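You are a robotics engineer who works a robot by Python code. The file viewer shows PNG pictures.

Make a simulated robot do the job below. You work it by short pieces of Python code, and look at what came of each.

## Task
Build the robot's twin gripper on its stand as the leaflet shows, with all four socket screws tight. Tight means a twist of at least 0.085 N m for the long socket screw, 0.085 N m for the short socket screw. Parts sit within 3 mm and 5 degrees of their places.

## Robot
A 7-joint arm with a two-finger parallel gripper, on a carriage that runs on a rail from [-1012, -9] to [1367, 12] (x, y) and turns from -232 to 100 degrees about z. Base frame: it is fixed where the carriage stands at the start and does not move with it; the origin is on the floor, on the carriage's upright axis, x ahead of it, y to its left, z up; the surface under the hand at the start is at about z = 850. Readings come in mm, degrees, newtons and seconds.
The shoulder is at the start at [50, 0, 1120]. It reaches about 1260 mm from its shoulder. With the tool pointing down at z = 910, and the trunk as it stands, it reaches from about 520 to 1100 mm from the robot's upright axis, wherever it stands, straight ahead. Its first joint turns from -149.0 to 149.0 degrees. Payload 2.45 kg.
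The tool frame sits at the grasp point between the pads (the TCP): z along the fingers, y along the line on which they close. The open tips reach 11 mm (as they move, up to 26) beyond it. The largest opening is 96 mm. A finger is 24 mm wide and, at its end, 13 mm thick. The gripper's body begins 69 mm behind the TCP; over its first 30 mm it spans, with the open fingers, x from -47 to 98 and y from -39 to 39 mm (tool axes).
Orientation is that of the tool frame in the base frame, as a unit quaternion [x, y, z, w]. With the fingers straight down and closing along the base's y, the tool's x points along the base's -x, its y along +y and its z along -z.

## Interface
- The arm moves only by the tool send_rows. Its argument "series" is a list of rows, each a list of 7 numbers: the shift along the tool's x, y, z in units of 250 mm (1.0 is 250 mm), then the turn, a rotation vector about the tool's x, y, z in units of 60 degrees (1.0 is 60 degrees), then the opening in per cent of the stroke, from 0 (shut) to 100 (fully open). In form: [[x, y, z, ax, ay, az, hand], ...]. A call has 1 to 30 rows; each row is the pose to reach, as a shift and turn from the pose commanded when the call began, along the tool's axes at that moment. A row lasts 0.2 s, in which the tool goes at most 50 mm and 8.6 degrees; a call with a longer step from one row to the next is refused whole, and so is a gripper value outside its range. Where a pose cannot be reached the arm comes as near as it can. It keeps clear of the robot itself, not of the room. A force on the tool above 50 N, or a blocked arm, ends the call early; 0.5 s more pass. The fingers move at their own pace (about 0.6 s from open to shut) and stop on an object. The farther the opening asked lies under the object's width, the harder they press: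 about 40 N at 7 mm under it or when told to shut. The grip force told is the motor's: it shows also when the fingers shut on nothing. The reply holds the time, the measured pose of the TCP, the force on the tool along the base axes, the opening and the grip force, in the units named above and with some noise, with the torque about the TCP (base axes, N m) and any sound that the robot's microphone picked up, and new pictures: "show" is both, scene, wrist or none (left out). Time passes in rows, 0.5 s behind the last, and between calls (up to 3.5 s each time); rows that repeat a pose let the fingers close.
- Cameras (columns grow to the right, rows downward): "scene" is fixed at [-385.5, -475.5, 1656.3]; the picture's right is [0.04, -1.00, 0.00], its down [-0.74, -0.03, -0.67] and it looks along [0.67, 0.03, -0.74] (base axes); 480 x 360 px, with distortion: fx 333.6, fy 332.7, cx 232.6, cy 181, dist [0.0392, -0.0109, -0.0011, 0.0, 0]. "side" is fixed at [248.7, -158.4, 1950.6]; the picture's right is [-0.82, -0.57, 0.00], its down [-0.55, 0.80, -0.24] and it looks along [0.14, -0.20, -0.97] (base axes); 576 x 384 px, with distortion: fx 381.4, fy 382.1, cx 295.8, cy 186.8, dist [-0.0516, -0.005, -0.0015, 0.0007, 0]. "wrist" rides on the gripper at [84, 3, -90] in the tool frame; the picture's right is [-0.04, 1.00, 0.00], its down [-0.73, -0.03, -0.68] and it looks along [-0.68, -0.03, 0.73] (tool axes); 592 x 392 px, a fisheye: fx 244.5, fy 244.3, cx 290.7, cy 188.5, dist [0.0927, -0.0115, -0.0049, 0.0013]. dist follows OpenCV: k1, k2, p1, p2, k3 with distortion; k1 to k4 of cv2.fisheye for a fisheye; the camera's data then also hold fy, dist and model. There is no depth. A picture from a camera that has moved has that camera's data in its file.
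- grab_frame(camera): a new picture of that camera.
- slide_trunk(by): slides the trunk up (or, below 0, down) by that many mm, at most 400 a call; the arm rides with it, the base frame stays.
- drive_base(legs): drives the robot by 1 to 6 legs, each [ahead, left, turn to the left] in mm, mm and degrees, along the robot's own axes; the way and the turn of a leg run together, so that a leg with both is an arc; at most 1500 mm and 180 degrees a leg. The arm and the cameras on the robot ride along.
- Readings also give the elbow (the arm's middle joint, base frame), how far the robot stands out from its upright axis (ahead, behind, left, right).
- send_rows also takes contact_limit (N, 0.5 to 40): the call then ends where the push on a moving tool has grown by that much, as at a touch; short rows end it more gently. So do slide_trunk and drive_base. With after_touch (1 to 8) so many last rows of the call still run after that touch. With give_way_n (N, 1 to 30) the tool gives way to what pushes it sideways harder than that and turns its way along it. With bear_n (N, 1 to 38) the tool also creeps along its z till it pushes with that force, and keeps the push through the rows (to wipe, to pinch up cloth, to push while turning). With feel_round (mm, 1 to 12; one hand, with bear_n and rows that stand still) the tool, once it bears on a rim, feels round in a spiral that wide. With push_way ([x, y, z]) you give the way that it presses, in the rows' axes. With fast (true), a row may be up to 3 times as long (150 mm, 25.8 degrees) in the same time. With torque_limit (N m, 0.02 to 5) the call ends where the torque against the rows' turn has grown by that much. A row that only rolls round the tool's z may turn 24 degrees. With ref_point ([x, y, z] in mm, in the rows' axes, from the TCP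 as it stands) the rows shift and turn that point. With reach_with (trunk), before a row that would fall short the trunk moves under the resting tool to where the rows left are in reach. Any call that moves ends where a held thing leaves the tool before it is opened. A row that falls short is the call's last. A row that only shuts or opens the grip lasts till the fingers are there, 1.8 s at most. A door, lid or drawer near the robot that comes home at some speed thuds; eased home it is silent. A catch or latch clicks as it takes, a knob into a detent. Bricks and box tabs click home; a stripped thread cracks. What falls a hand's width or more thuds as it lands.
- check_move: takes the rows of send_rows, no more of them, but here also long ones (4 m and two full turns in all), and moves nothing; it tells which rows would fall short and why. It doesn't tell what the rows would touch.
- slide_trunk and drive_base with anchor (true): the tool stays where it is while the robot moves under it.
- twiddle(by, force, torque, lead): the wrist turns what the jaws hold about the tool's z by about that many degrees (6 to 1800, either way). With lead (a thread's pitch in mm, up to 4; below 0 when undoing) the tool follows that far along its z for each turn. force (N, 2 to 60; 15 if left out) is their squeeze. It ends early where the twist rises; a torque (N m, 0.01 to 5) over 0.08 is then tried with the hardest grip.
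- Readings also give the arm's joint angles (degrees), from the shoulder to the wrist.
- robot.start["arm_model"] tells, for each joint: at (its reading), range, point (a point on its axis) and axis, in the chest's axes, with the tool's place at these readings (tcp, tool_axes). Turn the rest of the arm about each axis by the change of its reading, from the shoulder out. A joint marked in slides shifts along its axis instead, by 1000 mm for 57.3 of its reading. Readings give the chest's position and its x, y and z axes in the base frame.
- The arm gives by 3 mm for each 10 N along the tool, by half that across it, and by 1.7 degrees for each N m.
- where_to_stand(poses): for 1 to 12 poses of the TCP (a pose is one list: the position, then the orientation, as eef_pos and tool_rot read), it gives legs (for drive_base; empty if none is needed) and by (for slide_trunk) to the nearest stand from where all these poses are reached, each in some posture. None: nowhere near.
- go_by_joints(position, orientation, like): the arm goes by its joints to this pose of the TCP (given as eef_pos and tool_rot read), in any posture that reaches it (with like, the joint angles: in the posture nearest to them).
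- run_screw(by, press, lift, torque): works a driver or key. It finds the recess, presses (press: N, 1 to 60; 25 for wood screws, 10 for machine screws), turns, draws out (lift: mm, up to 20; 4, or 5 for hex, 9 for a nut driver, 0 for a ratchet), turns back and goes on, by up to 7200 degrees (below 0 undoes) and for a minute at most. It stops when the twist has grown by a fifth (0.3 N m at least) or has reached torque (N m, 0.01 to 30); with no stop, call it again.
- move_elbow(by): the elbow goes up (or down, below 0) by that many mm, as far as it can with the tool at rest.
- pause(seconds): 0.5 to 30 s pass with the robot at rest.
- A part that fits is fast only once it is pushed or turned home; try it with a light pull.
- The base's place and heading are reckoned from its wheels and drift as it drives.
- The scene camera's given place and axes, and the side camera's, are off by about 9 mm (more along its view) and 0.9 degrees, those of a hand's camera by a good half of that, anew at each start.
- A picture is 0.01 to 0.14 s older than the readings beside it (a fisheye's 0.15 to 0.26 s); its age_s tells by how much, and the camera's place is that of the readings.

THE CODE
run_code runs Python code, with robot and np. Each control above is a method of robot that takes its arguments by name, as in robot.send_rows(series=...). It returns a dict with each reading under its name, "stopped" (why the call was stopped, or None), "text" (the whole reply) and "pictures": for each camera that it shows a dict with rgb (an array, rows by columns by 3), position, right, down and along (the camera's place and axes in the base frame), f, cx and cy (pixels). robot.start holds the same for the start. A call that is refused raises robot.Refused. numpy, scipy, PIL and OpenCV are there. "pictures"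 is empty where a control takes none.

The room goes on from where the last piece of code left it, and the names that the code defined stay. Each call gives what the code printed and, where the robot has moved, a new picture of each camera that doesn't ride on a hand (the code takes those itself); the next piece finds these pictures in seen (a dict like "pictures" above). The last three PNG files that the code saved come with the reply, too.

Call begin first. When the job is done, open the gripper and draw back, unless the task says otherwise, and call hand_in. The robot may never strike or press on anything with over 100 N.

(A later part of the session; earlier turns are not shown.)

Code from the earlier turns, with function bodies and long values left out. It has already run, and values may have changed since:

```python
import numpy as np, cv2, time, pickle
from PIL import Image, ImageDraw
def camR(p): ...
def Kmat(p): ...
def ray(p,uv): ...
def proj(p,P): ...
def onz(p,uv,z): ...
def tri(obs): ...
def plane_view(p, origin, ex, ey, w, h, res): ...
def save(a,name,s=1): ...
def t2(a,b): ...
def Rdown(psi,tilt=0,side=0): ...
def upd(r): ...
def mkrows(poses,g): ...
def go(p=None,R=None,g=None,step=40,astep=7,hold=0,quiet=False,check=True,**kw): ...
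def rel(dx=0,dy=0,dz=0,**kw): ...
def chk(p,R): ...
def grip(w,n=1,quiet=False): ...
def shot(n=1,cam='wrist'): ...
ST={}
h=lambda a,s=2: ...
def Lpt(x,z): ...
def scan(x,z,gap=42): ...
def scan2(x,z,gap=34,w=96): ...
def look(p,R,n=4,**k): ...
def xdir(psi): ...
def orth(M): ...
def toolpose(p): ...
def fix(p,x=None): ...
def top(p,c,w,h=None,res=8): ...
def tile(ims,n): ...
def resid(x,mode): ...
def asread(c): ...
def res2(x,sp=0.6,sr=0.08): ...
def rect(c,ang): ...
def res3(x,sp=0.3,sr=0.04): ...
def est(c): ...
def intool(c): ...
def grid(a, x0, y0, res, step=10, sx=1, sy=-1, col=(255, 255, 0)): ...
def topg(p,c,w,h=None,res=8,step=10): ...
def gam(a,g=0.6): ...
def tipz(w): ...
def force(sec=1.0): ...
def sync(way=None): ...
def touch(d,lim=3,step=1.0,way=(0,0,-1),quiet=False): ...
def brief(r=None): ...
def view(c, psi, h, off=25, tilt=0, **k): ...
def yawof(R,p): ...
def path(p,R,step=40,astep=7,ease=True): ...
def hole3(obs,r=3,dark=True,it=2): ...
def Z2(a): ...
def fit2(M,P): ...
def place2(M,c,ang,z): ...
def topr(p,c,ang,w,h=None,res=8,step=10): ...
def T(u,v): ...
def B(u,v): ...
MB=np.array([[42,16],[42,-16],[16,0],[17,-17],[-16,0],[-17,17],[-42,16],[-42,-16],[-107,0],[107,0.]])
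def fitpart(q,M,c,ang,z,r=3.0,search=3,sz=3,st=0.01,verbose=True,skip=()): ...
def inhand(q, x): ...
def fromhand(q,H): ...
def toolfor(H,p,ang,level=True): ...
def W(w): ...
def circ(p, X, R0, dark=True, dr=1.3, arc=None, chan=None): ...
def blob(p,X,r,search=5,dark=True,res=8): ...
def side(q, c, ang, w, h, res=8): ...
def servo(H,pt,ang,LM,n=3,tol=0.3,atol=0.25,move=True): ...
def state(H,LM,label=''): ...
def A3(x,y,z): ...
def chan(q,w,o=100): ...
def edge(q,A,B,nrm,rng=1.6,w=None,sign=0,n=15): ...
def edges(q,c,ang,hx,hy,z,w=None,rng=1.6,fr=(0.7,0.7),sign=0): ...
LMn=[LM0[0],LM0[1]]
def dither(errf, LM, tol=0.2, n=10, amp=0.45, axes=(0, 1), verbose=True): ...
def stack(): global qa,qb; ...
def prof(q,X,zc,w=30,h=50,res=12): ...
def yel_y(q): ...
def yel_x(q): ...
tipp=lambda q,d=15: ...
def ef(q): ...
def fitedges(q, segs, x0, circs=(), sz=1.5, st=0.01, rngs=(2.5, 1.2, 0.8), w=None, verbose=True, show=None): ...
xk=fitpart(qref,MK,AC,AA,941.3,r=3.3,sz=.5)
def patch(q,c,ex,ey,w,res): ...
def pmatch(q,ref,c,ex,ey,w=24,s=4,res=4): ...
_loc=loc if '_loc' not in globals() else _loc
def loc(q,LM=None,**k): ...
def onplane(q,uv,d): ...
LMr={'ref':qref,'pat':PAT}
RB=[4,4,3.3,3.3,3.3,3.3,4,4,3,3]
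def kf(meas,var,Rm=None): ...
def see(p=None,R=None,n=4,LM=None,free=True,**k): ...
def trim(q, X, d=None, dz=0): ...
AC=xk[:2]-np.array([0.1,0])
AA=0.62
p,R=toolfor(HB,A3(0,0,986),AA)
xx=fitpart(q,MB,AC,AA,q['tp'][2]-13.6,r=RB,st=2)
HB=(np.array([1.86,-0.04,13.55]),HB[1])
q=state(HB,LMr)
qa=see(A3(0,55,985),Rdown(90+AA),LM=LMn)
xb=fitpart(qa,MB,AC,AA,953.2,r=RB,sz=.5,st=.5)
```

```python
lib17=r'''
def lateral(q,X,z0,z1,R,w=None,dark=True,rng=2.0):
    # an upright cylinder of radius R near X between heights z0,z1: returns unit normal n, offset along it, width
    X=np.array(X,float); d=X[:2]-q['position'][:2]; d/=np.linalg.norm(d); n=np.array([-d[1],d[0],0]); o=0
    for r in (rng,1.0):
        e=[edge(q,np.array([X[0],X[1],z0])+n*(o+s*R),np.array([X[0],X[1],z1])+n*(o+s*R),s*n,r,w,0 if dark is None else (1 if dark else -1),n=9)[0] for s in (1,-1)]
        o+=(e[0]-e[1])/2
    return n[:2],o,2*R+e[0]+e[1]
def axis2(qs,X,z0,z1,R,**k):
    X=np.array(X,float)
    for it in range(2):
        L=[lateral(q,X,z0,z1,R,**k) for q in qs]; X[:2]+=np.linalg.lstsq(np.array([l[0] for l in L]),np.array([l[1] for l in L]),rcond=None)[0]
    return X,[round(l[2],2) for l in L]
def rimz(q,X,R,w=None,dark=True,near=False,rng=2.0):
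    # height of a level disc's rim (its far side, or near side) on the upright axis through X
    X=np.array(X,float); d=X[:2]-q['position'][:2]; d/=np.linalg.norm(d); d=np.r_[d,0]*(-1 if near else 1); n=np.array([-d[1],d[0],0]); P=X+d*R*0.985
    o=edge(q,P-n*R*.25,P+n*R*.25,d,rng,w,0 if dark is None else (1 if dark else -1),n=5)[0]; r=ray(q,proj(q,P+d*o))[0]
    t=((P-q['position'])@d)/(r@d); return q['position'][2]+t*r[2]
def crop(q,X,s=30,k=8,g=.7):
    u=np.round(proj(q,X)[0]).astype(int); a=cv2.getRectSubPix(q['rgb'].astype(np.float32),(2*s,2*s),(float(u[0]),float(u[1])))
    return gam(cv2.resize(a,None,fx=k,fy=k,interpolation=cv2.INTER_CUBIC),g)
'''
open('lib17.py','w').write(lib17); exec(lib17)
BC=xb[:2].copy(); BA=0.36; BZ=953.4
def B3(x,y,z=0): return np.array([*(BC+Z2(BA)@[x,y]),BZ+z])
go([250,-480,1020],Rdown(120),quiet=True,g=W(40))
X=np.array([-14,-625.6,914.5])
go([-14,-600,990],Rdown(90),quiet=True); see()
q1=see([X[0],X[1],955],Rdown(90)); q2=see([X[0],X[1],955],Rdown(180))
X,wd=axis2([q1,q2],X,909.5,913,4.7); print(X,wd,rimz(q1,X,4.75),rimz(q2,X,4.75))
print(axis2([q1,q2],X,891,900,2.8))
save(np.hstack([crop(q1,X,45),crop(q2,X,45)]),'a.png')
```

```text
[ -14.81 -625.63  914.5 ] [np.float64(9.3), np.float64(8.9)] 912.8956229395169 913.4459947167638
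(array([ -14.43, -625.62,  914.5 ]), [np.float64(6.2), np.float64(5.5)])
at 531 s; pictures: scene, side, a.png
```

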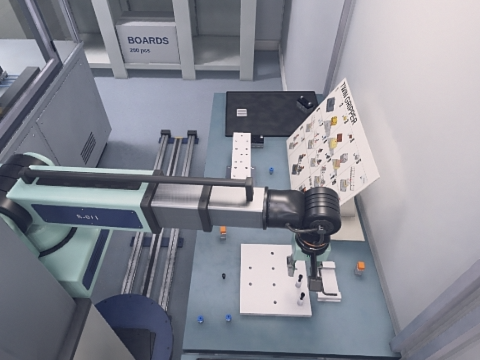

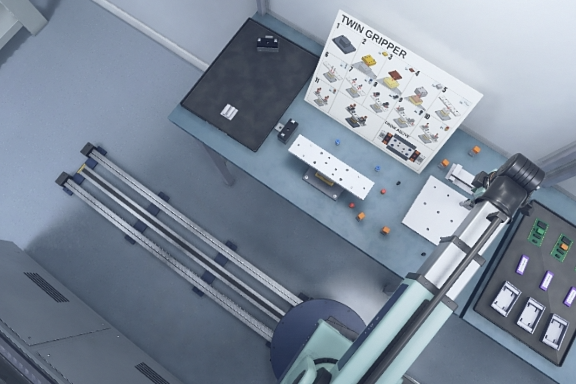

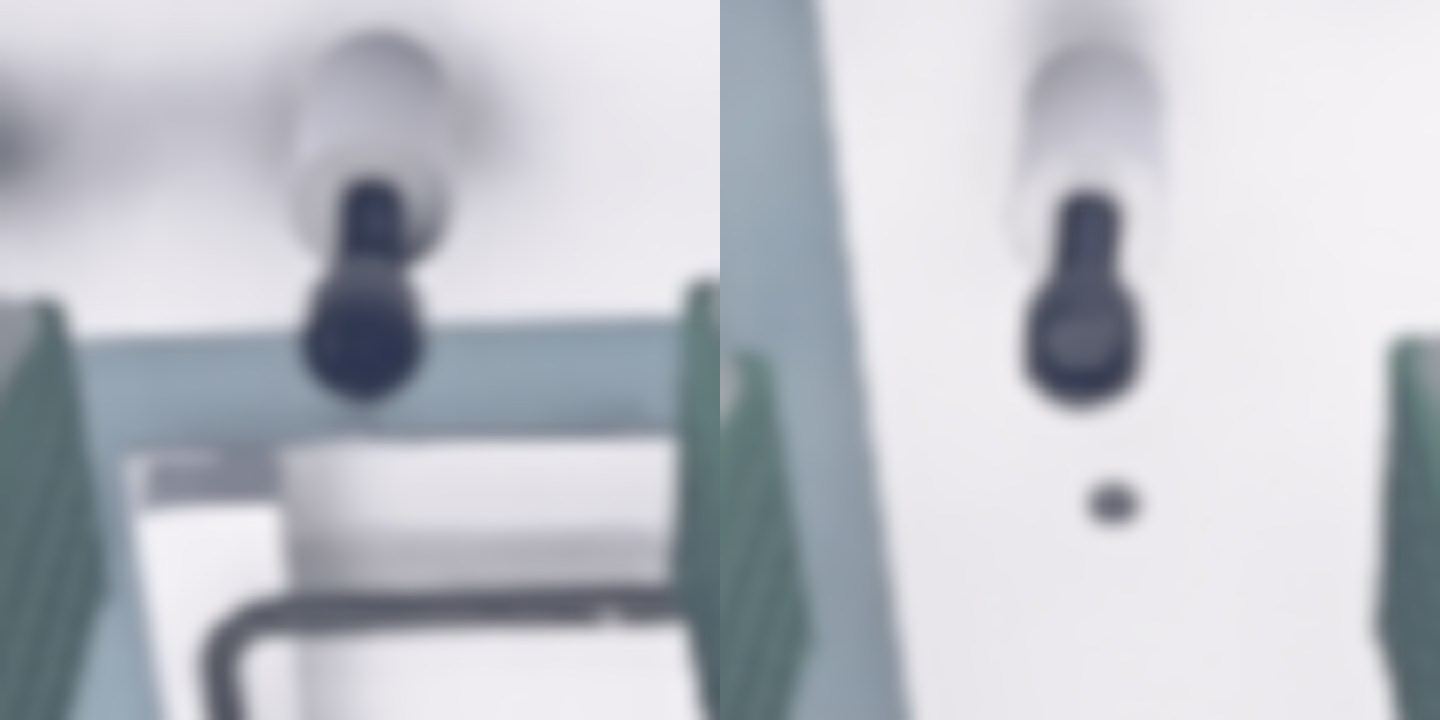

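```python
X=np.array([-14.7,-625.6,913.3])
grip(20,2,quiet=True)
q=see([X[0],X[1],943]); n,o,wd=lateral(q,X,909,912.5,4.5); X[:2]+=n*o; zt=rimz(q,X,4.6); print(X,wd,zt,q['Rt'].T@(X-q['tp']))
trim(q,X); hit=touch(q['tp'][2]-(913.3-4.5+25.6),2.5,1)
q=see(); n,o,wd=lateral(q,X,909,912.5,4.5); X[:2]+=n*o; print(X,wd,rimz(q,X,4.6),q['Rt'].T@(X-q['tp']))
a=crop(q,X,45)
if not hit:
    grip(2,4); q=see(free=False); b=crop(q,X,45); print(force())
    save(np.hstack([a,b]),'a.png')
```

```text
[ -14.72 -625.82  913.3 ] 9.0 914.2247478154252 [ 0.52 -0.44 29.06]
t536 pos [-15.4, -625.5, 934.5] psi -179.9 z [0.002, 0.002] F [0.3, -0.1, 0.1] T [0.02, -0.03, 0.01] w 19.4 0.0 | []
[ -14.66 -625.08  913.3 ] 9.0 913.9442355021223 [-0.4   0.74 21.59]
t538 pos [-15.4, -625.5, 934.6] psi -179.9 z [0.002, 0.002] F [0.5, 0.2, 1.3] T [-0.02, 0.02, 0.02] w 10.1 29.1 | ['mean force: [0.05, -0.09, 0.4]']
[-0.14  0.01  0.47]
at 540 s; pictures: scene, side, a.png
```

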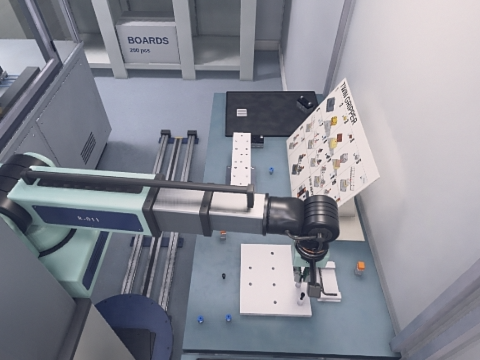

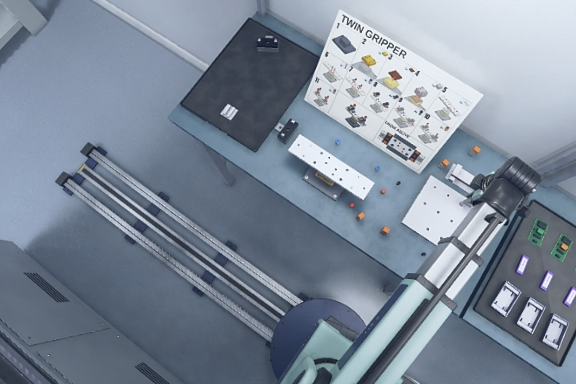

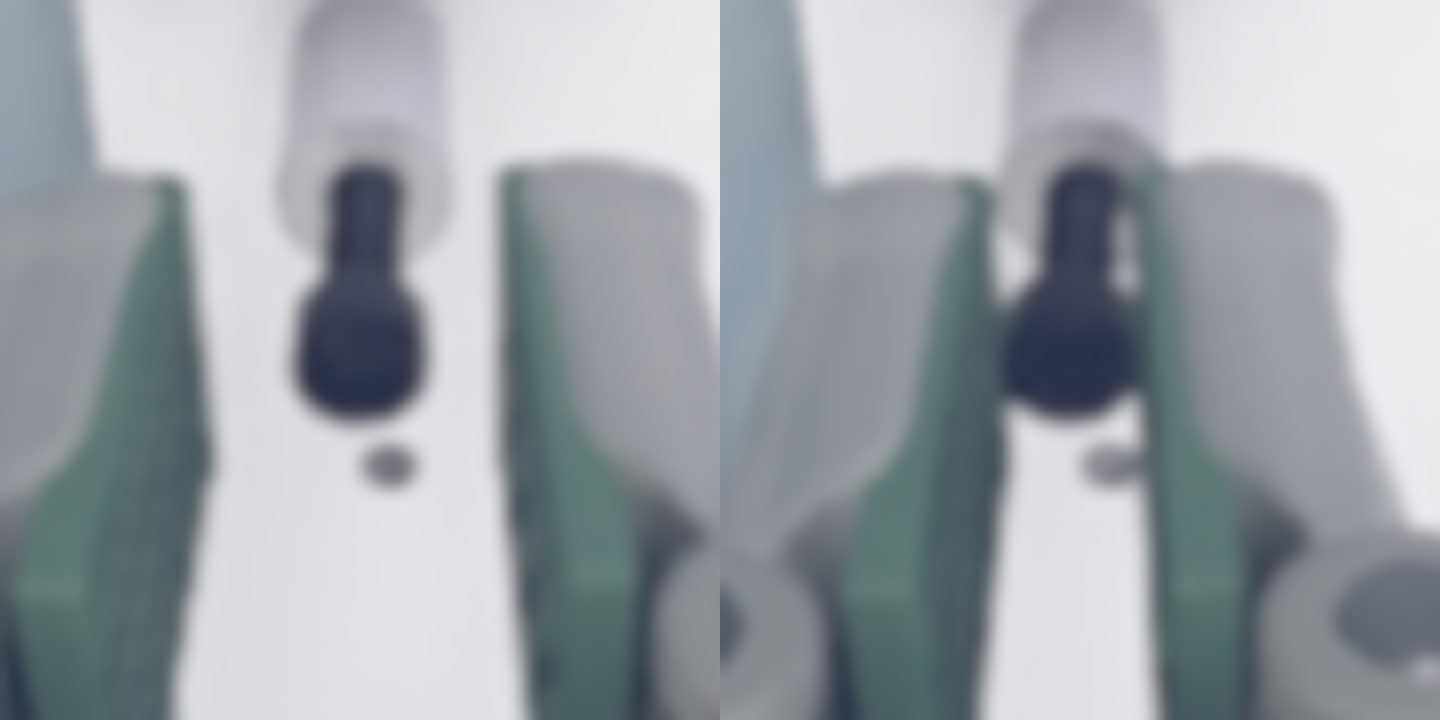

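```python
hit=touch(42,5,2,way=(0,0,1))
rel(dz=15,quiet=True); rel(dy=60,quiet=True,step=15)
q=see(n=6); t=intool(q)
save(np.hstack([crop(q,q['tp']+q['Rt']@[0,0,45],50,7),cv2.resize(grid(gam(plane_view(t,[0,0,55],[0,1,0],[0,0,1],30,80,10)),0,55,10,5,1,1),None,fx=.875,fy=.875)]),'a.png'); print(force())
```

```text
t544 pos [-16.2, -626.5, 977.3] psi -179.9 z [0.002, 0.002] F [0.0, -0.1, 0.0] T [0.01, 0.03, 0.02] w 10.1 28.3 | []
[ 0.1   0.13 -0.12]
at 548 s; pictures: scene, side, a.png
```

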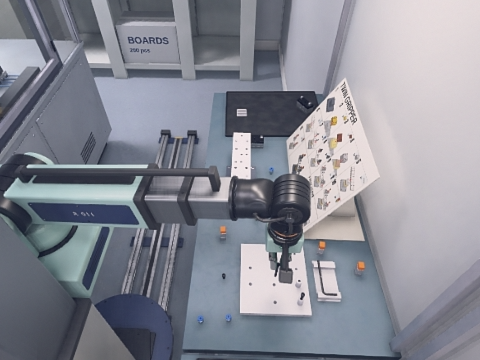

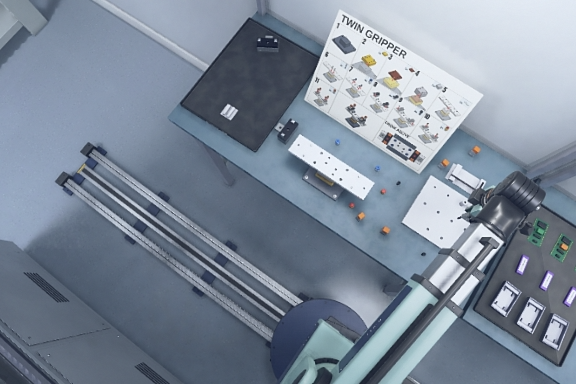

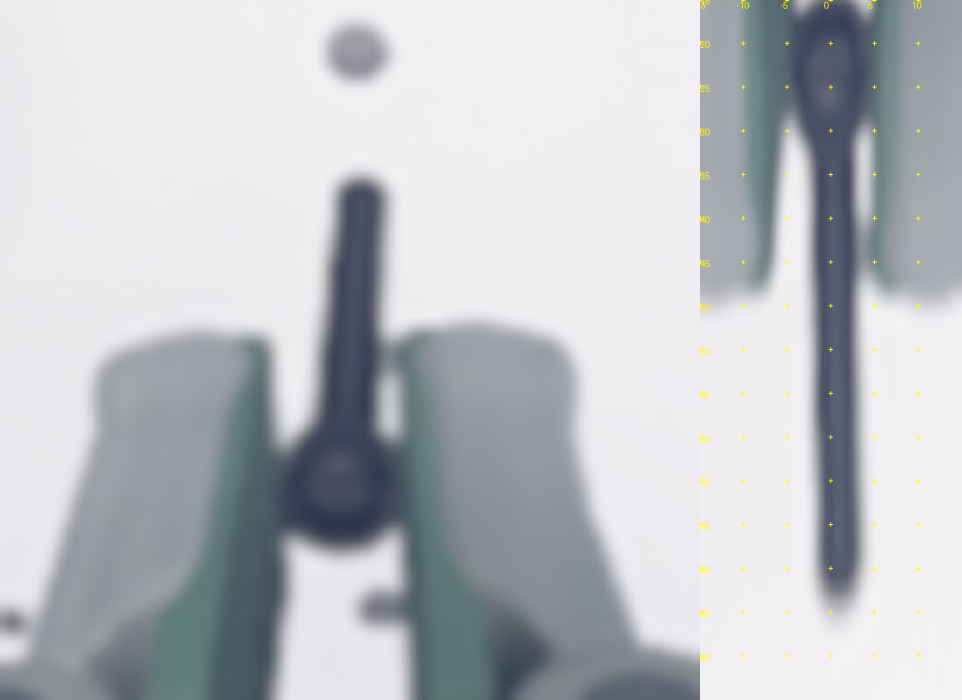

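```python
lib18=r'''
def occl(q,X,r,held=None):
    w=q['w']; o=q['Rt'].T@(q['position']-q['tp']); boxes=[]
    for s in (1,-1):
        for lo,hi in (([-13,w/2-1.5,-25],[13.5,w/2+14.5,tipz(w)+1]),([-14,w/2-1.5,-75],[19,max(w/2+22,36),-10])):
            lo=np.array(lo,float);hi=np.array(hi,float)
            if s<0: lo[1],hi[1]=-hi[1],-lo[1]
            boxes.append((lo,hi))
    if held is not None: boxes.append((np.array(held[0],float),np.array(held[1],float)))
    for a in np.radians(np.arange(0,360,45)):
        P=q['Rt'].T@(np.array(X)+(r+1.2)*np.array([np.cos(a),np.sin(a),0])-q['tp']); d=P-o; d[np.abs(d)<1e-9]=1e-9
        for lo,hi in boxes:
            t1=(lo-o)/d; t2=(hi-o)/d; tn=np.minimum(t1,t2).max(); tf=np.maximum(t1,t2).min()
            if tn<tf and tn<1 and tf>0: return True
    return False
def loc(q,LM=None,**k):
    if isinstance(LM,dict): return _locp(q,LM,**k)
    LM=[l for l in LM if not occl(q,l[0],l[1],ST.get('held'))]
    if not LM: return q
    return _loc(q,LM,**k)
def H1(p): return (np.array(p,float),np.diag([1,-1,-1.]))
def tipof(q,p): return q['tp']+q['Rt']@np.array(p,float)
def mark(q,pts,X,s=40,k=8,g=.7):
    u=np.round(proj(q,X)[0]); im=Image.fromarray(np.clip(crop(q,X,s,k,g),0,255).astype(np.uint8)); d=ImageDraw.Draw(im)
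    for v in (proj(q,pts)-u+s)*k: d.ellipse([v[0]-1.2,v[1]-1.2,v[0]+1.2,v[1]+1.2],fill=(255,0,0))
    return np.array(im)
def ring(X,r,n=16): return np.array(X)+r*np.array([[np.cos(a),np.sin(a),0] for a in np.linspace(0,2*np.pi,n,endpoint=False)])
'''
_locp=loc
open('lib18.py','w').write(lib18); exec(lib18)
def shank(t,z0,z1,R=2.6):
    e=[edge(t,[0,s*R+0.5,z0],[0,s*R+0.5,z1],[0,s,0],1.8,None,1,n=9)[0] for s in (1,-1)]; return 0.5+(e[0]-e[1])/2,2*R+e[0]+e[1]
print([np.round(shank(t,z,z+6),2).tolist() for z in (32,50,60,72)])
TIP=np.array([0,1.0,77.6]); ST['held']=([-4,-4,20],[4,5,79])
LMB=[(B3(*m),r) for m,r in zip(MB,RB)]
go([-14,-560,1060],quiet=True); Rs=Rdown(180+BA,0,1.0); hole=B3(-16,0)
go(hole+[0,0,25]-Rs.apply(TIP),Rs,quiet=True,step=30); q=see(LM=LMB); print(q.get('fit'))
go(hole+[0,0,4]-Rs.apply(TIP),Rs,quiet=True,step=8)
q=dither(lambda q:hole+[0,0,4]-tipof(q,TIP),LMB,tol=0.4,n=6); print(q['fit'],q['Rt']@[0,1/56,1])
save(q['rgb'],'a.png',2); save(mark(q,np.vstack([ring(hole,3.3),ring(tipof(q,TIP),2.5)]),hole,30,12),'b.png')
```

```text
[[0.2, 5.1], [0.48, 4.75], [0.58, 5.05], [0.95, 5.0]]
(4, array([-0.52, -0.13,  0.19, -0.  ,  0.  ,  0.  ]), np.float64(0.059904289117111015))
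dither [ 1.1  -0.27 -0.33]
dither [ 0.07 -0.36 -0.3 ]
(3, array([-0.52,  0.35,  0.3 , -0.  ,  0.  ,  0.02]), np.float64(0.0585841151615723)) [ 0.01 -0.   -1.  ]
at 556 s; pictures: scene, side, a.png, b.png
```

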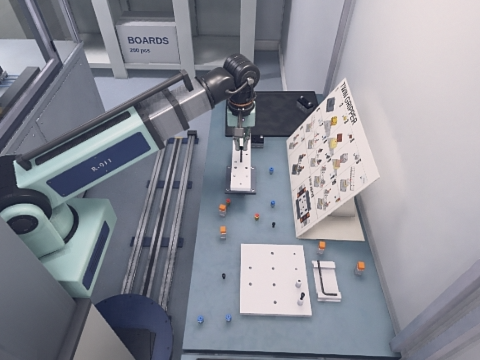

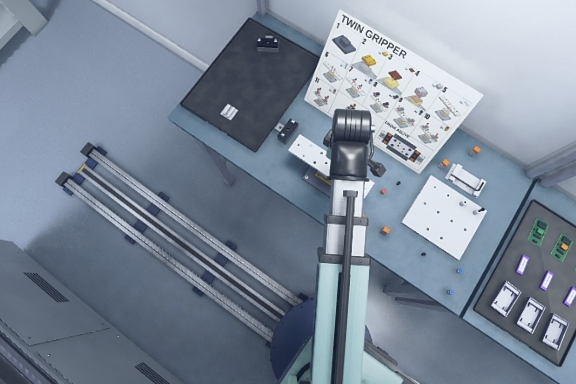

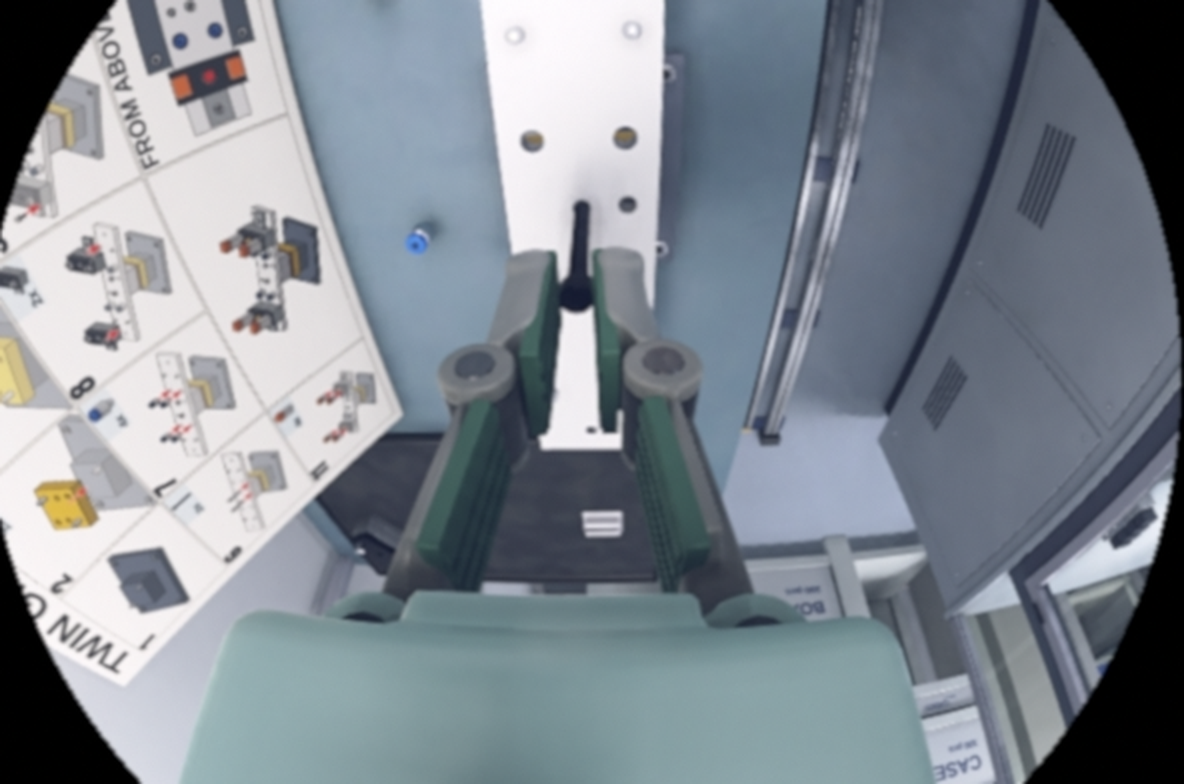

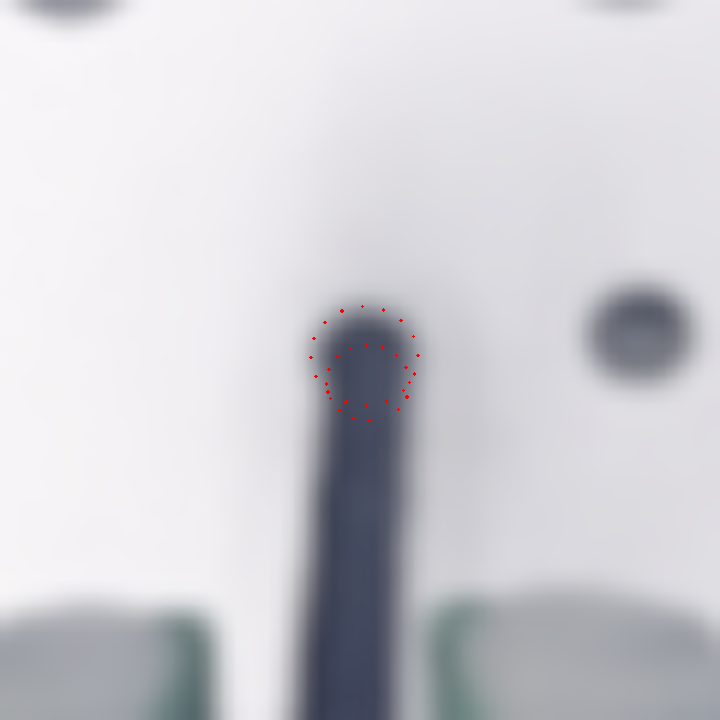

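```python
def st2(P,tgt,LM,label=''):
    F=force(0.8); q=see(LM=LM,n=3,free=False); print(label,'point-target',tipof(q,P)-tgt,'F',F,'T',ST['r']['wrist_torque'],'w',ST['r']['grip_width'],'fit',(q['fit'][0],round(q['fit'][2],2)) if 'fit' in q else None); return q
hit=touch(12,3,1.0); q=st2(TIP,hole,LMB)
if not hit:
    hit=touch(42,3,1.2); q=st2(TIP,hole,LMB)
save(crop(q,hole,60,7),'a.png')
```

```text
t559 pos [335.8, -472.7, 1023.2] psi -179.8 z [0.008, -0.016] F [0.4, 0.1, 0.5] T [0.0, 0.0, -0.01] w 10.1 28.6 | []
 point-target [ 0.22 -0.47 -7.06] F [ 0.   -0.14 -0.17] T [0.0, 0.0, 0.0] w 10.1 fit (3, np.float64(0.04))
t568 pos [335.7, -471.0, 984.0] psi -179.7 z [-0.002, -0.016] F [-2.8, -0.3, -0.2] T [0.04, 0.05, -0.03] w 10.1 28.3 | ["stopped in row 5: the force on the tool changed by as much as was asked; the commanded pose now lies on the row's line, as far along as the tool got"]
 point-target [ -1.22   0.78 -46.91] F [-2.73 -0.57  0.57] T [0.0, 0.1, -0.02] w 10.1 fit (2, np.float64(0.01))
at 569 s; pictures: scene, side, a.png
```

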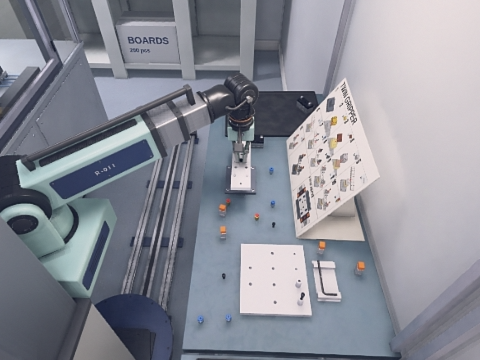

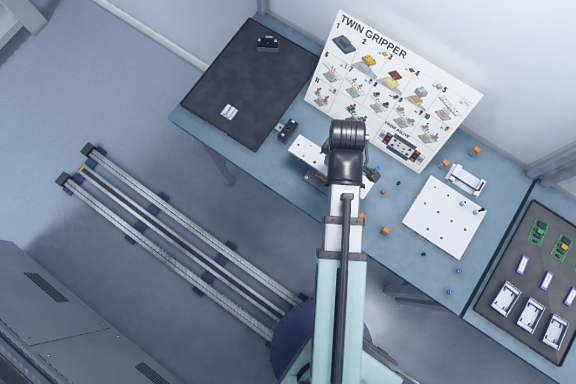

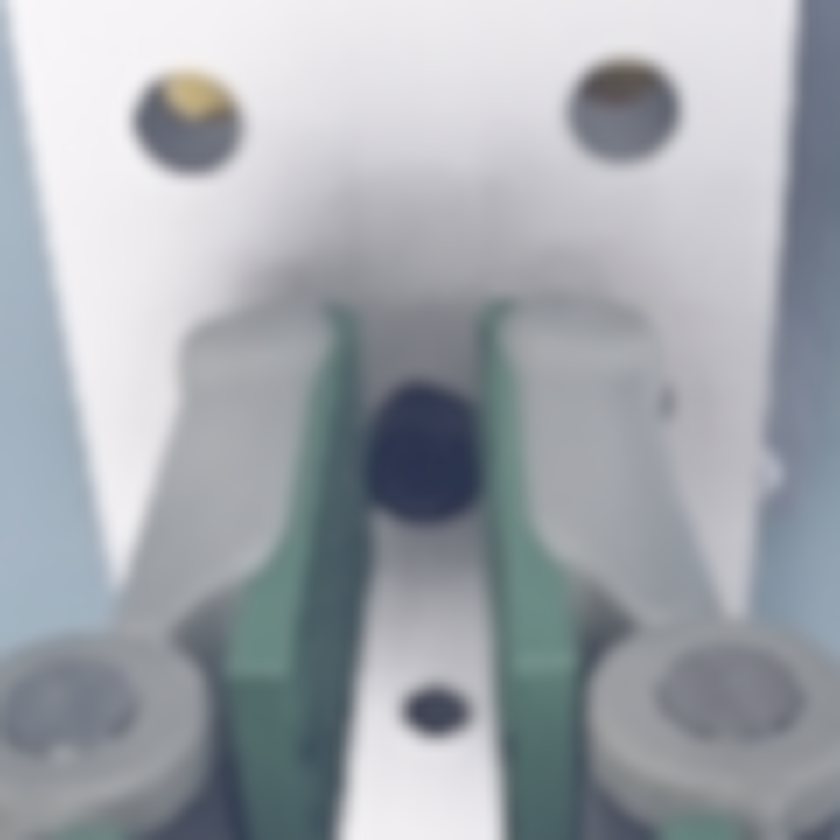

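```python
grip(20,3); ST['held']=None
go(ST['p']+[0,0,14],quiet=True,step=7); grip(50,2,quiet=True)
q1=see(hole+[0,0,45],Rdown(180+BA),LM=LMB); print(q1['fit'])
q2=see(hole+[0,0,45],Rdown(90+BA),LM=LMB); print(q2['fit'])
X,wd=axis2([q1,q2],hole+[0,0,9],BZ+4,BZ+8,4.5); print(X-hole,wd,rimz(q1,X,4.55)-BZ,rimz(q2,X,4.55)-BZ)
save(np.hstack([crop(q1,X,45),crop(q2,X,45)]),'a.png')
```

```text
t570 pos [337.4, -471.7, 984.8] psi -179.7 z [-0.002, -0.016] F [0.0, 0.6, 0.2] T [-0.02, 0.04, -0.02] w 20.0 0.1 | ['mean force: [-0.9, -0.46, 0.14]']
(9, array([-0.38,  0.66, -0.19,  0.  ,  0.03,  0.  ]), np.float64(0.2284245478122419))
(6, array([-0.86, -0.04, -0.24, -0.  ,  0.1 , -0.03]), np.float64(0.47799610664371034))
[-0.32  0.63  9.  ] [np.float64(9.1), np.float64(9.2)] 9.329002740245755 9.332573671283058
at 578 s; pictures: scene, side, a.png
```

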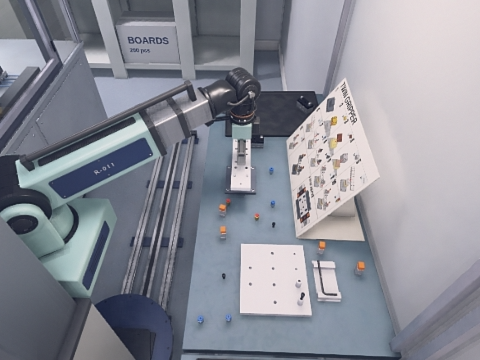

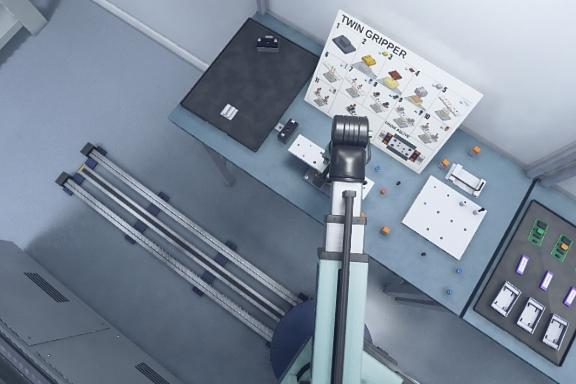

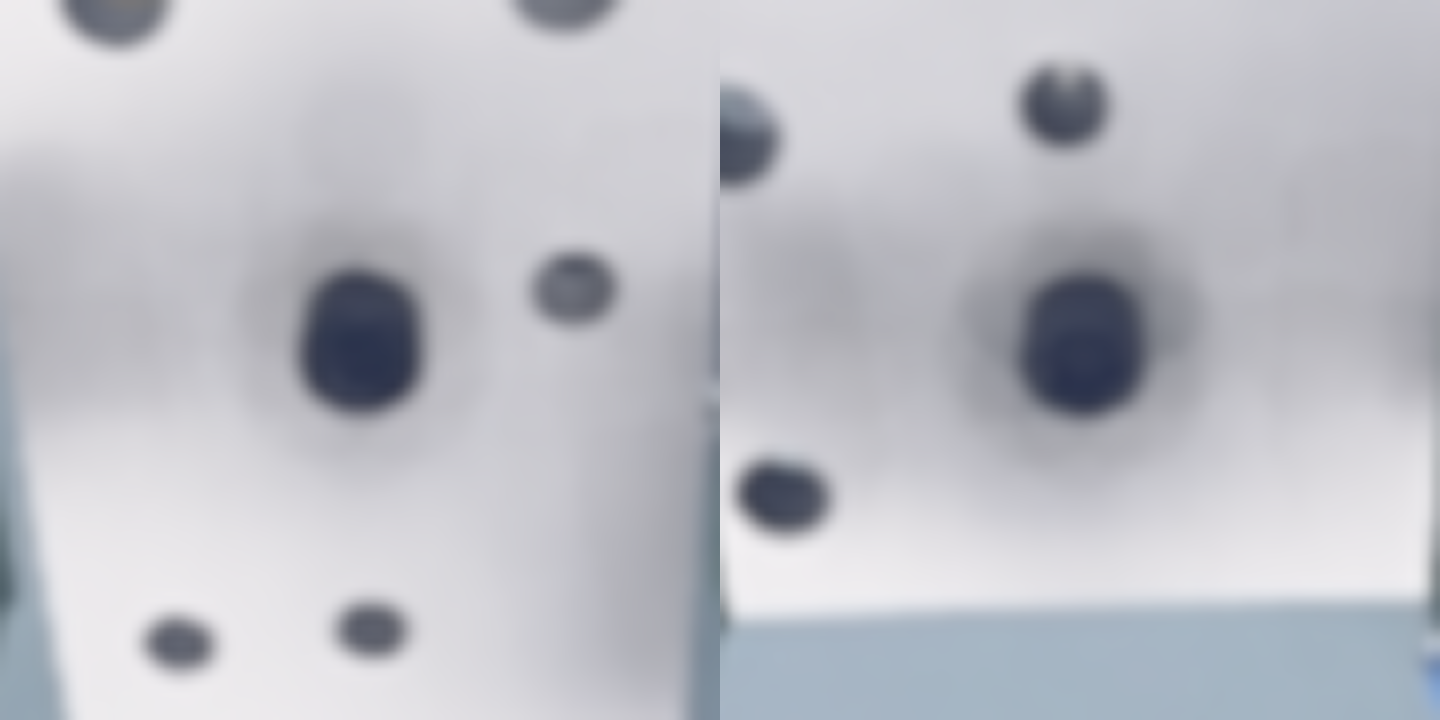

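```python
def barfit(skip=()):
    global BC,BA,LMB,qa
    qa=see(A3(0,55,995),Rdown(90+AA),LM=LMn,g=W(72)); xb=fitpart(qa,MB,BC,BA,BZ,r=RB,sz=.3,st=.3,skip=skip); print('bar moved',xb[:2]-BC,xb[3]-BA,'yellow x',yel_x(qa))
    BC=xb[:2].copy(); BA=xb[3]; LMB=[(B3(*m),r) for k,(m,r) in enumerate(zip(MB,RB)) if k not in skip]
barfit(skip=(4,))
go([250,-480,1020],Rdown(120),quiet=True,g=W(40))
X=np.array([-59.7,-626.2,913.6])
go([-59,-600,990],Rdown(90),quiet=True); see()
q1=see([X[0],X[1],955],Rdown(90)); q2=see([X[0],X[1],955],Rdown(180))
X,wd=axis2([q1,q2],X,909.5,913,4.6); print(X,wd,rimz(q1,X,4.6),rimz(q2,X,4.6))
save(np.hstack([crop(q1,X,45),crop(q2,X,45)]),'b.png')
grip(20,2,quiet=True)
q=see([X[0],X[1],943]); n,o,wd=lateral(q,X,909,912.5,4.5); X[:2]+=n*o; zt=rimz(q,X,4.6); print(X,wd,zt,q['Rt'].T@(X-q['tp']))
trim(q,X); hit=touch(q['tp'][2]-(913.3-4.5+25.6),2.5,1)
q=see(); n,o,wd=lateral(q,X,909,912.5,4.5); X[:2]+=n*o; X[2]=rimz(q,X,4.6); HD=q['Rt'].T@(X-q['tp']); print(X,wd,HD)
save(crop(q,X,45),'a.png')
```

```text
part [ 352.42 -472.19  953.45    0.35   -0.01   -0.07] n 7 rms px 0.03
bar moved [ 0.34 -0.14] -0.005368806393951431 yellow x -0.15000000000000013
[ -59.48 -625.77  913.6 ] [np.float64(9.2), np.float64(9.05)] 913.9370009857935 913.5999999999999
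[ -59.52 -626.27  913.6 ] 9.100000000000001 914.1489995198139 [ 0.8  -0.83 29.22]
t596 pos [-60.3, -625.9, 934.3] psi -179.9 z [-0.002, -0.002] F [-0.4, 0.2, -0.3] T [-0.03, -0.01, -0.02] w 19.9 0.1 | []
[ -59.48 -625.87  913.17] 9.3 [-0.69  0.31 21.02]
at 596 s; pictures: scene, side, b.png, a.png
```

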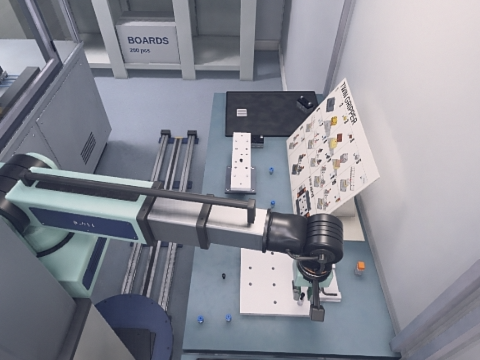

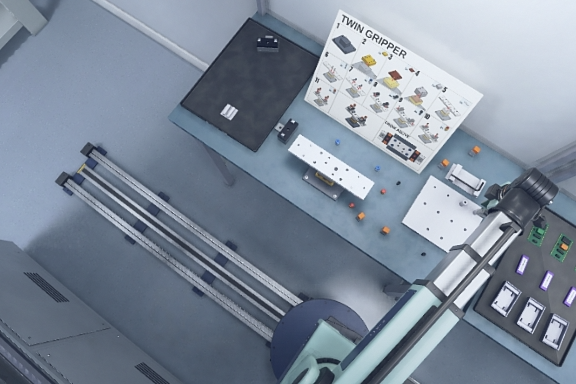

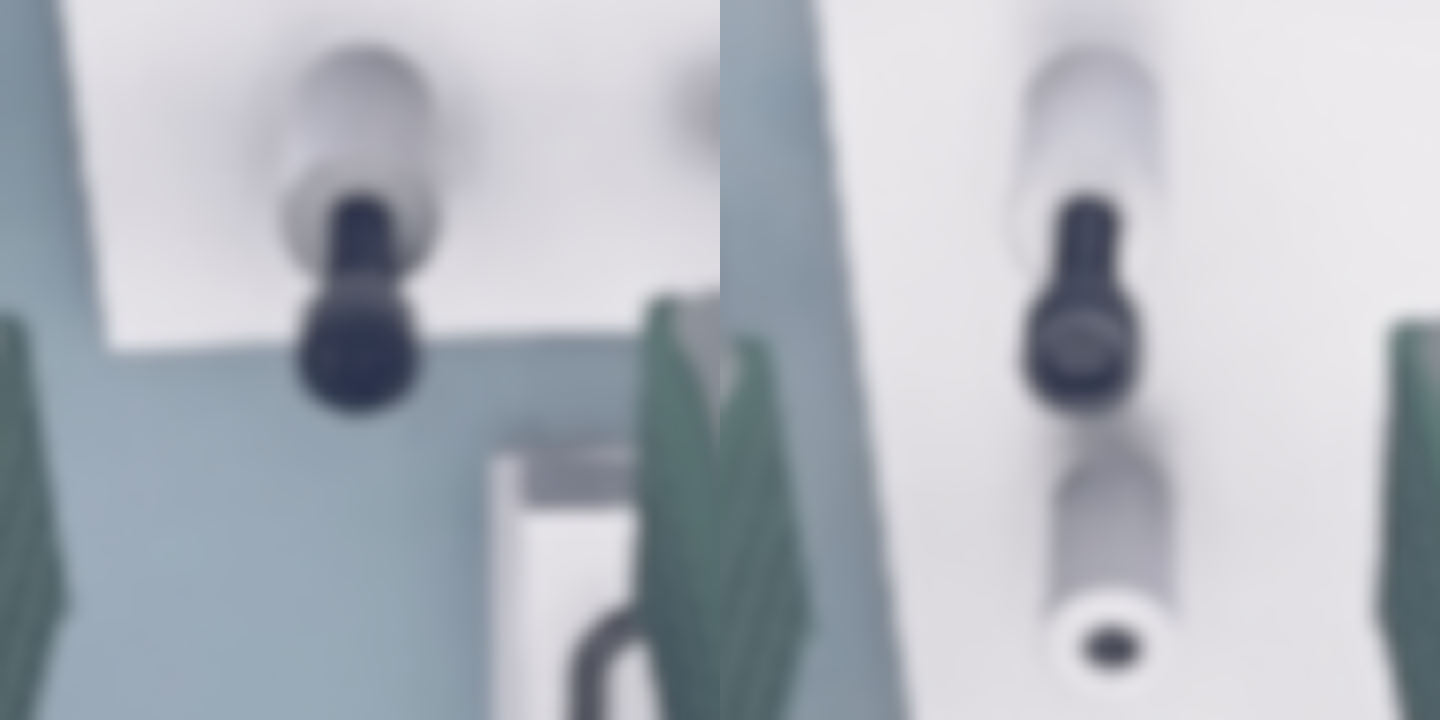

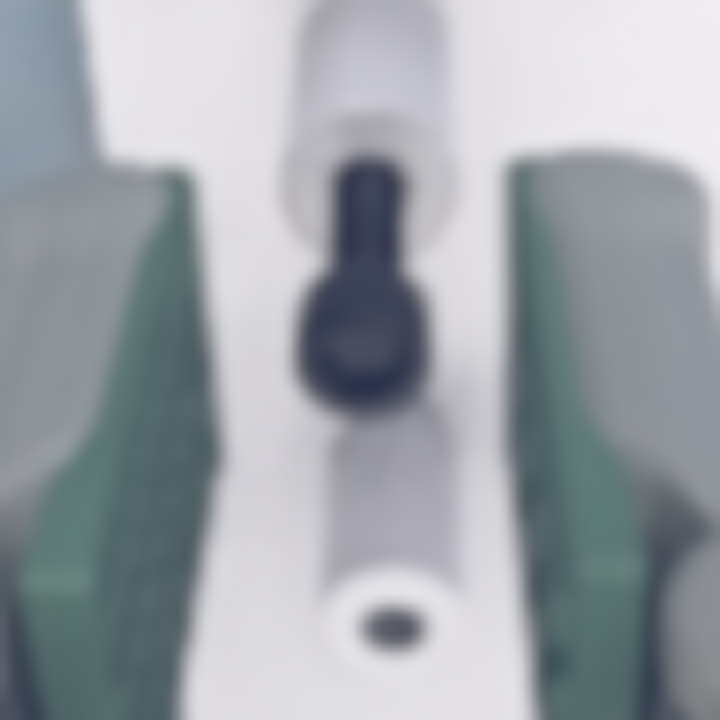

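```python
def tipend(t,y,z0=84):
    o=edge(t,[0,y-.6,z0],[0,y+.6,z0],[0,0,1],5,None,1,n=5)[0]; return z0+o
t_old=t; print('first screw end',tipend(t_old,1.0))
grip(2,4); hit=touch(42,5,2,way=(0,0,1))
rel(dz=15,quiet=True); go([-15,-566,ST['p'][2]],quiet=True,step=15)
q=see(n=6); t=intool(q)
sh=[np.round(shank(t,z,z+6),2).tolist() for z in (32,50,60,72)]; print(sh,tipend(t,sh[-1][0]))
save(np.hstack([crop(q,q['tp']+q['Rt']@[0,0,45],50,7),cv2.resize(grid(gam(plane_view(t,[0,0,55],[0,1,0],[0,0,1],30,80,10)),0,55,10,5,1,1),None,fx=.875,fy=.875)]),'a.png')
```

```text
first screw end 83.94999999999999
t598 pos [-60.3, -625.8, 934.4] psi -179.9 z [-0.002, -0.002] F [0.3, 0.7, -0.1] T [0.02, 0.04, -0.02] w 10.0 28.0 | ['mean force: [-0.03, 0.07, 0.26]']
t602 pos [-61.1, -626.9, 976.2] psi -179.9 z [-0.002, -0.002] F [0.2, -0.8, -0.7] T [0.0, 0.02, -0.02] w 10.0 28.1 | []
[[0.07, 5.25], [0.3, 5.1], [0.37, 4.85], [0.48, 4.75]] 83.39999999999998
at 605 s; pictures: scene, side, a.png
```

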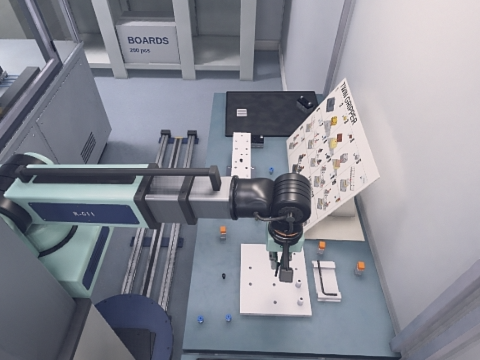

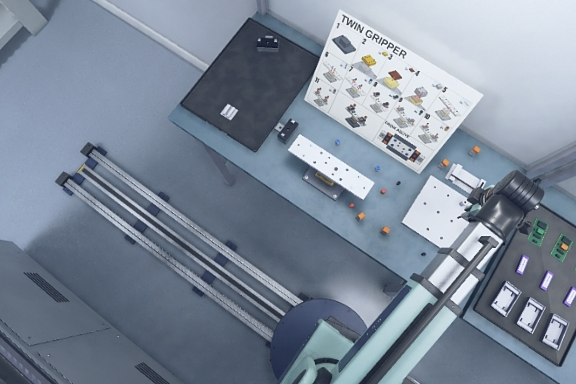

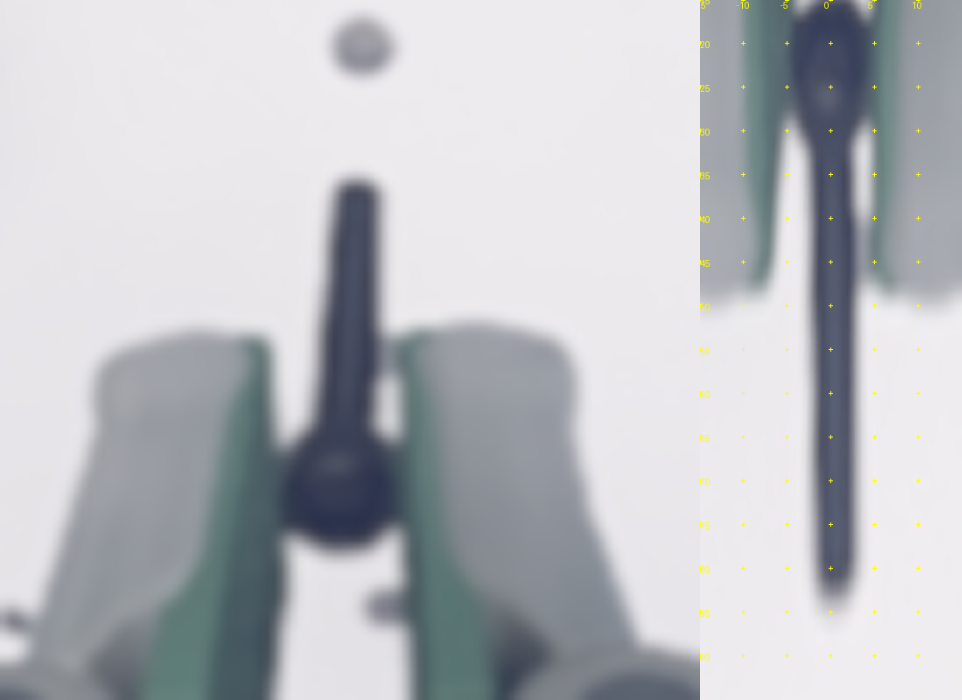

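```python
TIP=np.array([-0.2,0.5,77.2]); ST['held']=([-4,-4,20],[4,5,79])
go([-14,-560,1070],quiet=True); Rs=Rdown(180+BA,0,0.5); hole=B3(16,0)
go(hole+[0,0,35]-Rs.apply(TIP),Rs,quiet=True,step=30); q=see(LM=LMB); print(q.get('fit'))
go(hole+[0,0,4]-Rs.apply(TIP),Rs,quiet=True,step=8)
q=dither(lambda q:hole+[0,0,4]-tipof(q,TIP),LMB,tol=0.4,n=6); print(q['fit'],q['Rt']@[0,.5/56,1]*100)
save(mark(q,np.vstack([ring(hole,3.3),ring(tipof(q,TIP),2.5)]),hole,40,9),'b.png')
hit=touch(12,3,1.0); q=st2(TIP,hole,LMB)
if not hit:
    hit=touch(41,3,1.2); q=st2(TIP,hole,LMB)
save(crop(q,hole,60,7),'a.png')
```

```text
(5, array([-0.18,  0.49,  0.7 ,  0.  , -0.  , -0.12]), np.float64(0.5904242605293598))
dither [ 0.03 -0.25 -1.98]
(4, array([ 0.35,  0.05,  0.5 ,  0.  , -0.01, -0.05]), np.float64(0.7265303783026144)) [   0.13   -0.04 -100.  ]
t616 pos [366.9, -471.7, 1024.1] psi -179.4 z [0.002, -0.008] F [-0.2, 1.4, -1.5] T [-0.01, 0.02, -0.01] w 10.0 27.8 | []
 point-target [-1.04  0.07 -5.92] F [ 0.42  0.14 -0.48] T [0.01, -0.01, -0.01] w 10.0 fit (4, np.float64(0.88))
t625 pos [367.1, -471.4, 984.7] psi -179.4 z [0.002, -0.008] F [0.6, 0.4, 0.3] T [0.03, 0.0, 0.0] w 10.0 28.8 | ["stopped in row 5: the force on the tool changed by as much as was asked; the commanded pose now lies on the row's line, as far along as the tool got"]
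 point-target [ -0.89   0.84 -46.1 ] F [0.4  0.33 0.29] T [-0.01, -0.02, 0.02] w 10.0 fit (2, np.float64(0.06))
at 626 s; pictures: scene, side, b.png, a.png
```

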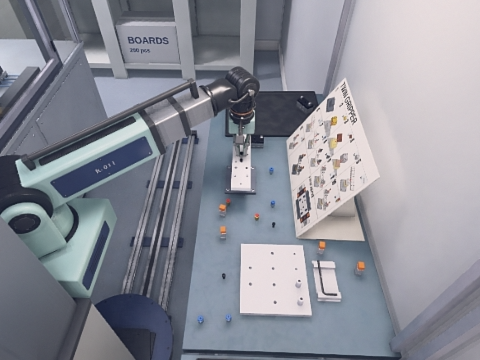

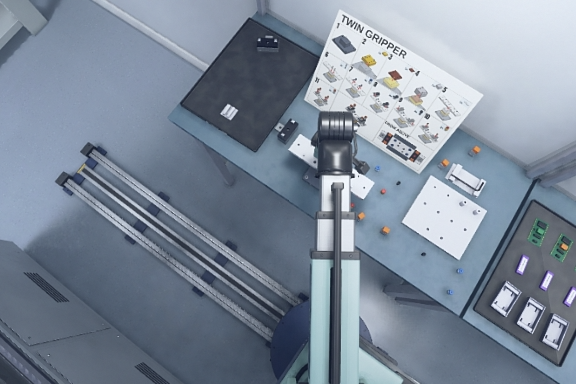

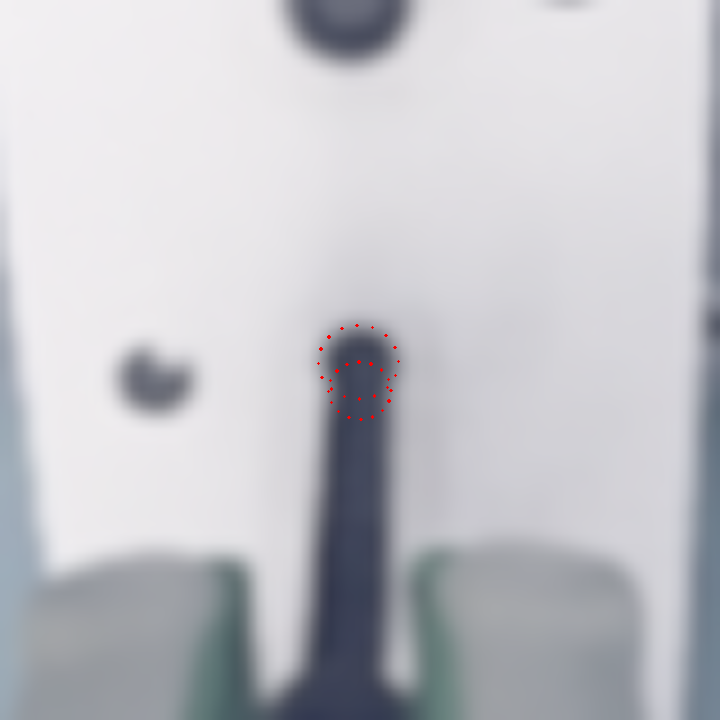

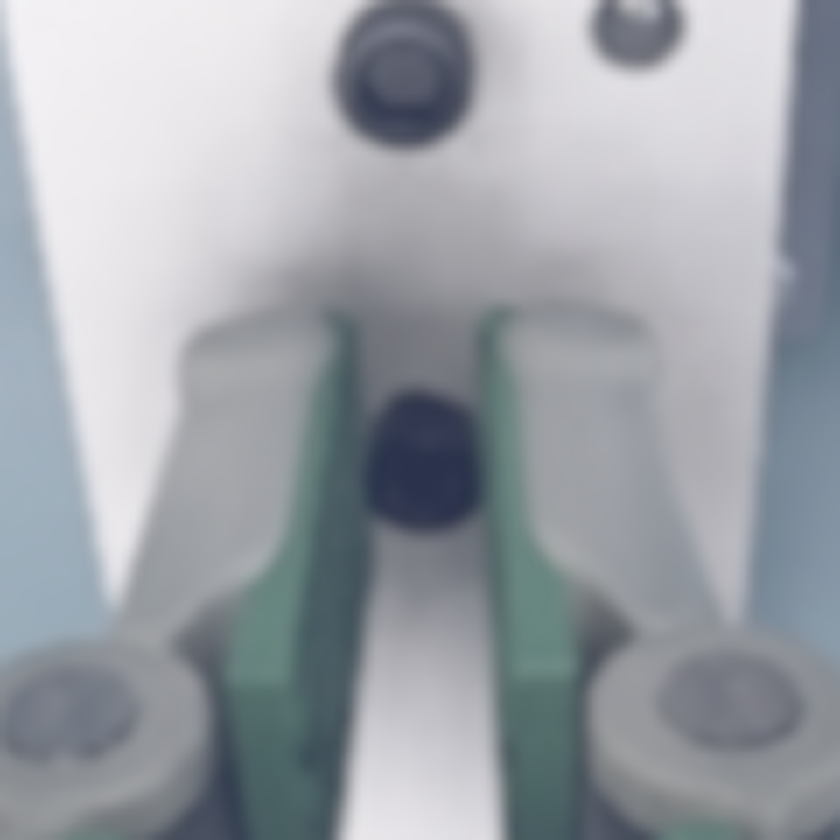

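```python
grip(20,3,quiet=True); ST['held']=None
LMB=[(B3(*m),r) for k,(m,r) in enumerate(zip(MB,RB)) if k in (0,1,6,7,8,9)]
def headinfo(hole,psis=(180,90),z=9,base=0,LM=None,h=45):
    global q1,q2
    LM=LM or LMB
    go([*ST['p'][:2],max(ST['p'][2],hole[2]+h)],quiet=True,step=7); grip(50,2,quiet=True)
    q1=see(hole+[0,0,h],Rdown(psis[0]+BA),LM=LM); q2=see(hole+[0,0,h],Rdown(psis[1]+BA),LM=LM)
    X,wd=axis2([q1,q2],hole+[0,0,z],hole[2]+z-4.5,hole[2]+z-1,4.55); zs=[rimz(q,X,4.55)-hole[2] for q in (q1,q2)]
    print('head',X[:2]-hole[:2],'top',np.round(zs,2),wd,[(q['fit'][0],round(q['fit'][2],2)) for q in (q1,q2) if 'fit' in q]); X[2]=hole[2]+np.mean(zs); return X
X=headinfo(hole,(90,180))
grip(18,2,quiet=True); tgt=X+[0,0,-4.3+25.6]
go(tgt+[0,0,8],Rdown(180+BA),quiet=True); q=see(LM=LMB); trim(q,X); touch(q['tp'][2]-tgt[2],3,1)
q=dither(lambda q:np.r_[(X-tipof(q,[0,0,23]))[:2],tgt[2]-q['tp'][2]],LMB,tol=0.6,n=4)
r=upd(robot.twiddle(by=720,lead=1.0)); print(r['text']); sync()
```

```text
head [-0.43  0.95] top [9.17 9.32] [np.float64(9.0), np.float64(9.3)] [(4, np.float64(0.05)), (5, np.float64(0.92))]
t642 pos [367.1, -473.4, 983.7] psi -179.7 z [0.002, 0.0] F [0.6, -0.5, 0.1] T [0.02, 0.01, 0.0] w 17.8 0.3 | []
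dither [0.23 0.49 0.55]
time: 680.2
eef_pos: [367.7, -472.5, 981.8]
tool_rot: [1.0, 0.0, -0.003, 0.0]
wrist_force: [-1.0, 0.1, 0.0]
mean force: [-0.14, -0.08, 0.08]
wrist_torque: [-0.02, 0.0, -0.01]
grip_width: 16.7
grasp_force: 0.0
joint angles: [55.9, 97.8, 3.3, 3.3, -0.4, -98.0, 124.0]
elbow: [311.3, -390.3, 1183.4]
trunk travel left (down, up): [-625.0, 85.0]
robot x, y, heading: [2.5, -2.8, -0.1]
stands out: [1578.0, 1224.0, 261.0, 523.0]
chest position: [-1.0, 0.3, 1120.4]
chest axes: [[1.0, 0.0, 0.0], [0.0, 1.0, 0.0], [0.0, 0.0, 1.0]]
fingers rolled: 720.0
strokes: 5
at 680 s; pictures: scene, side
```

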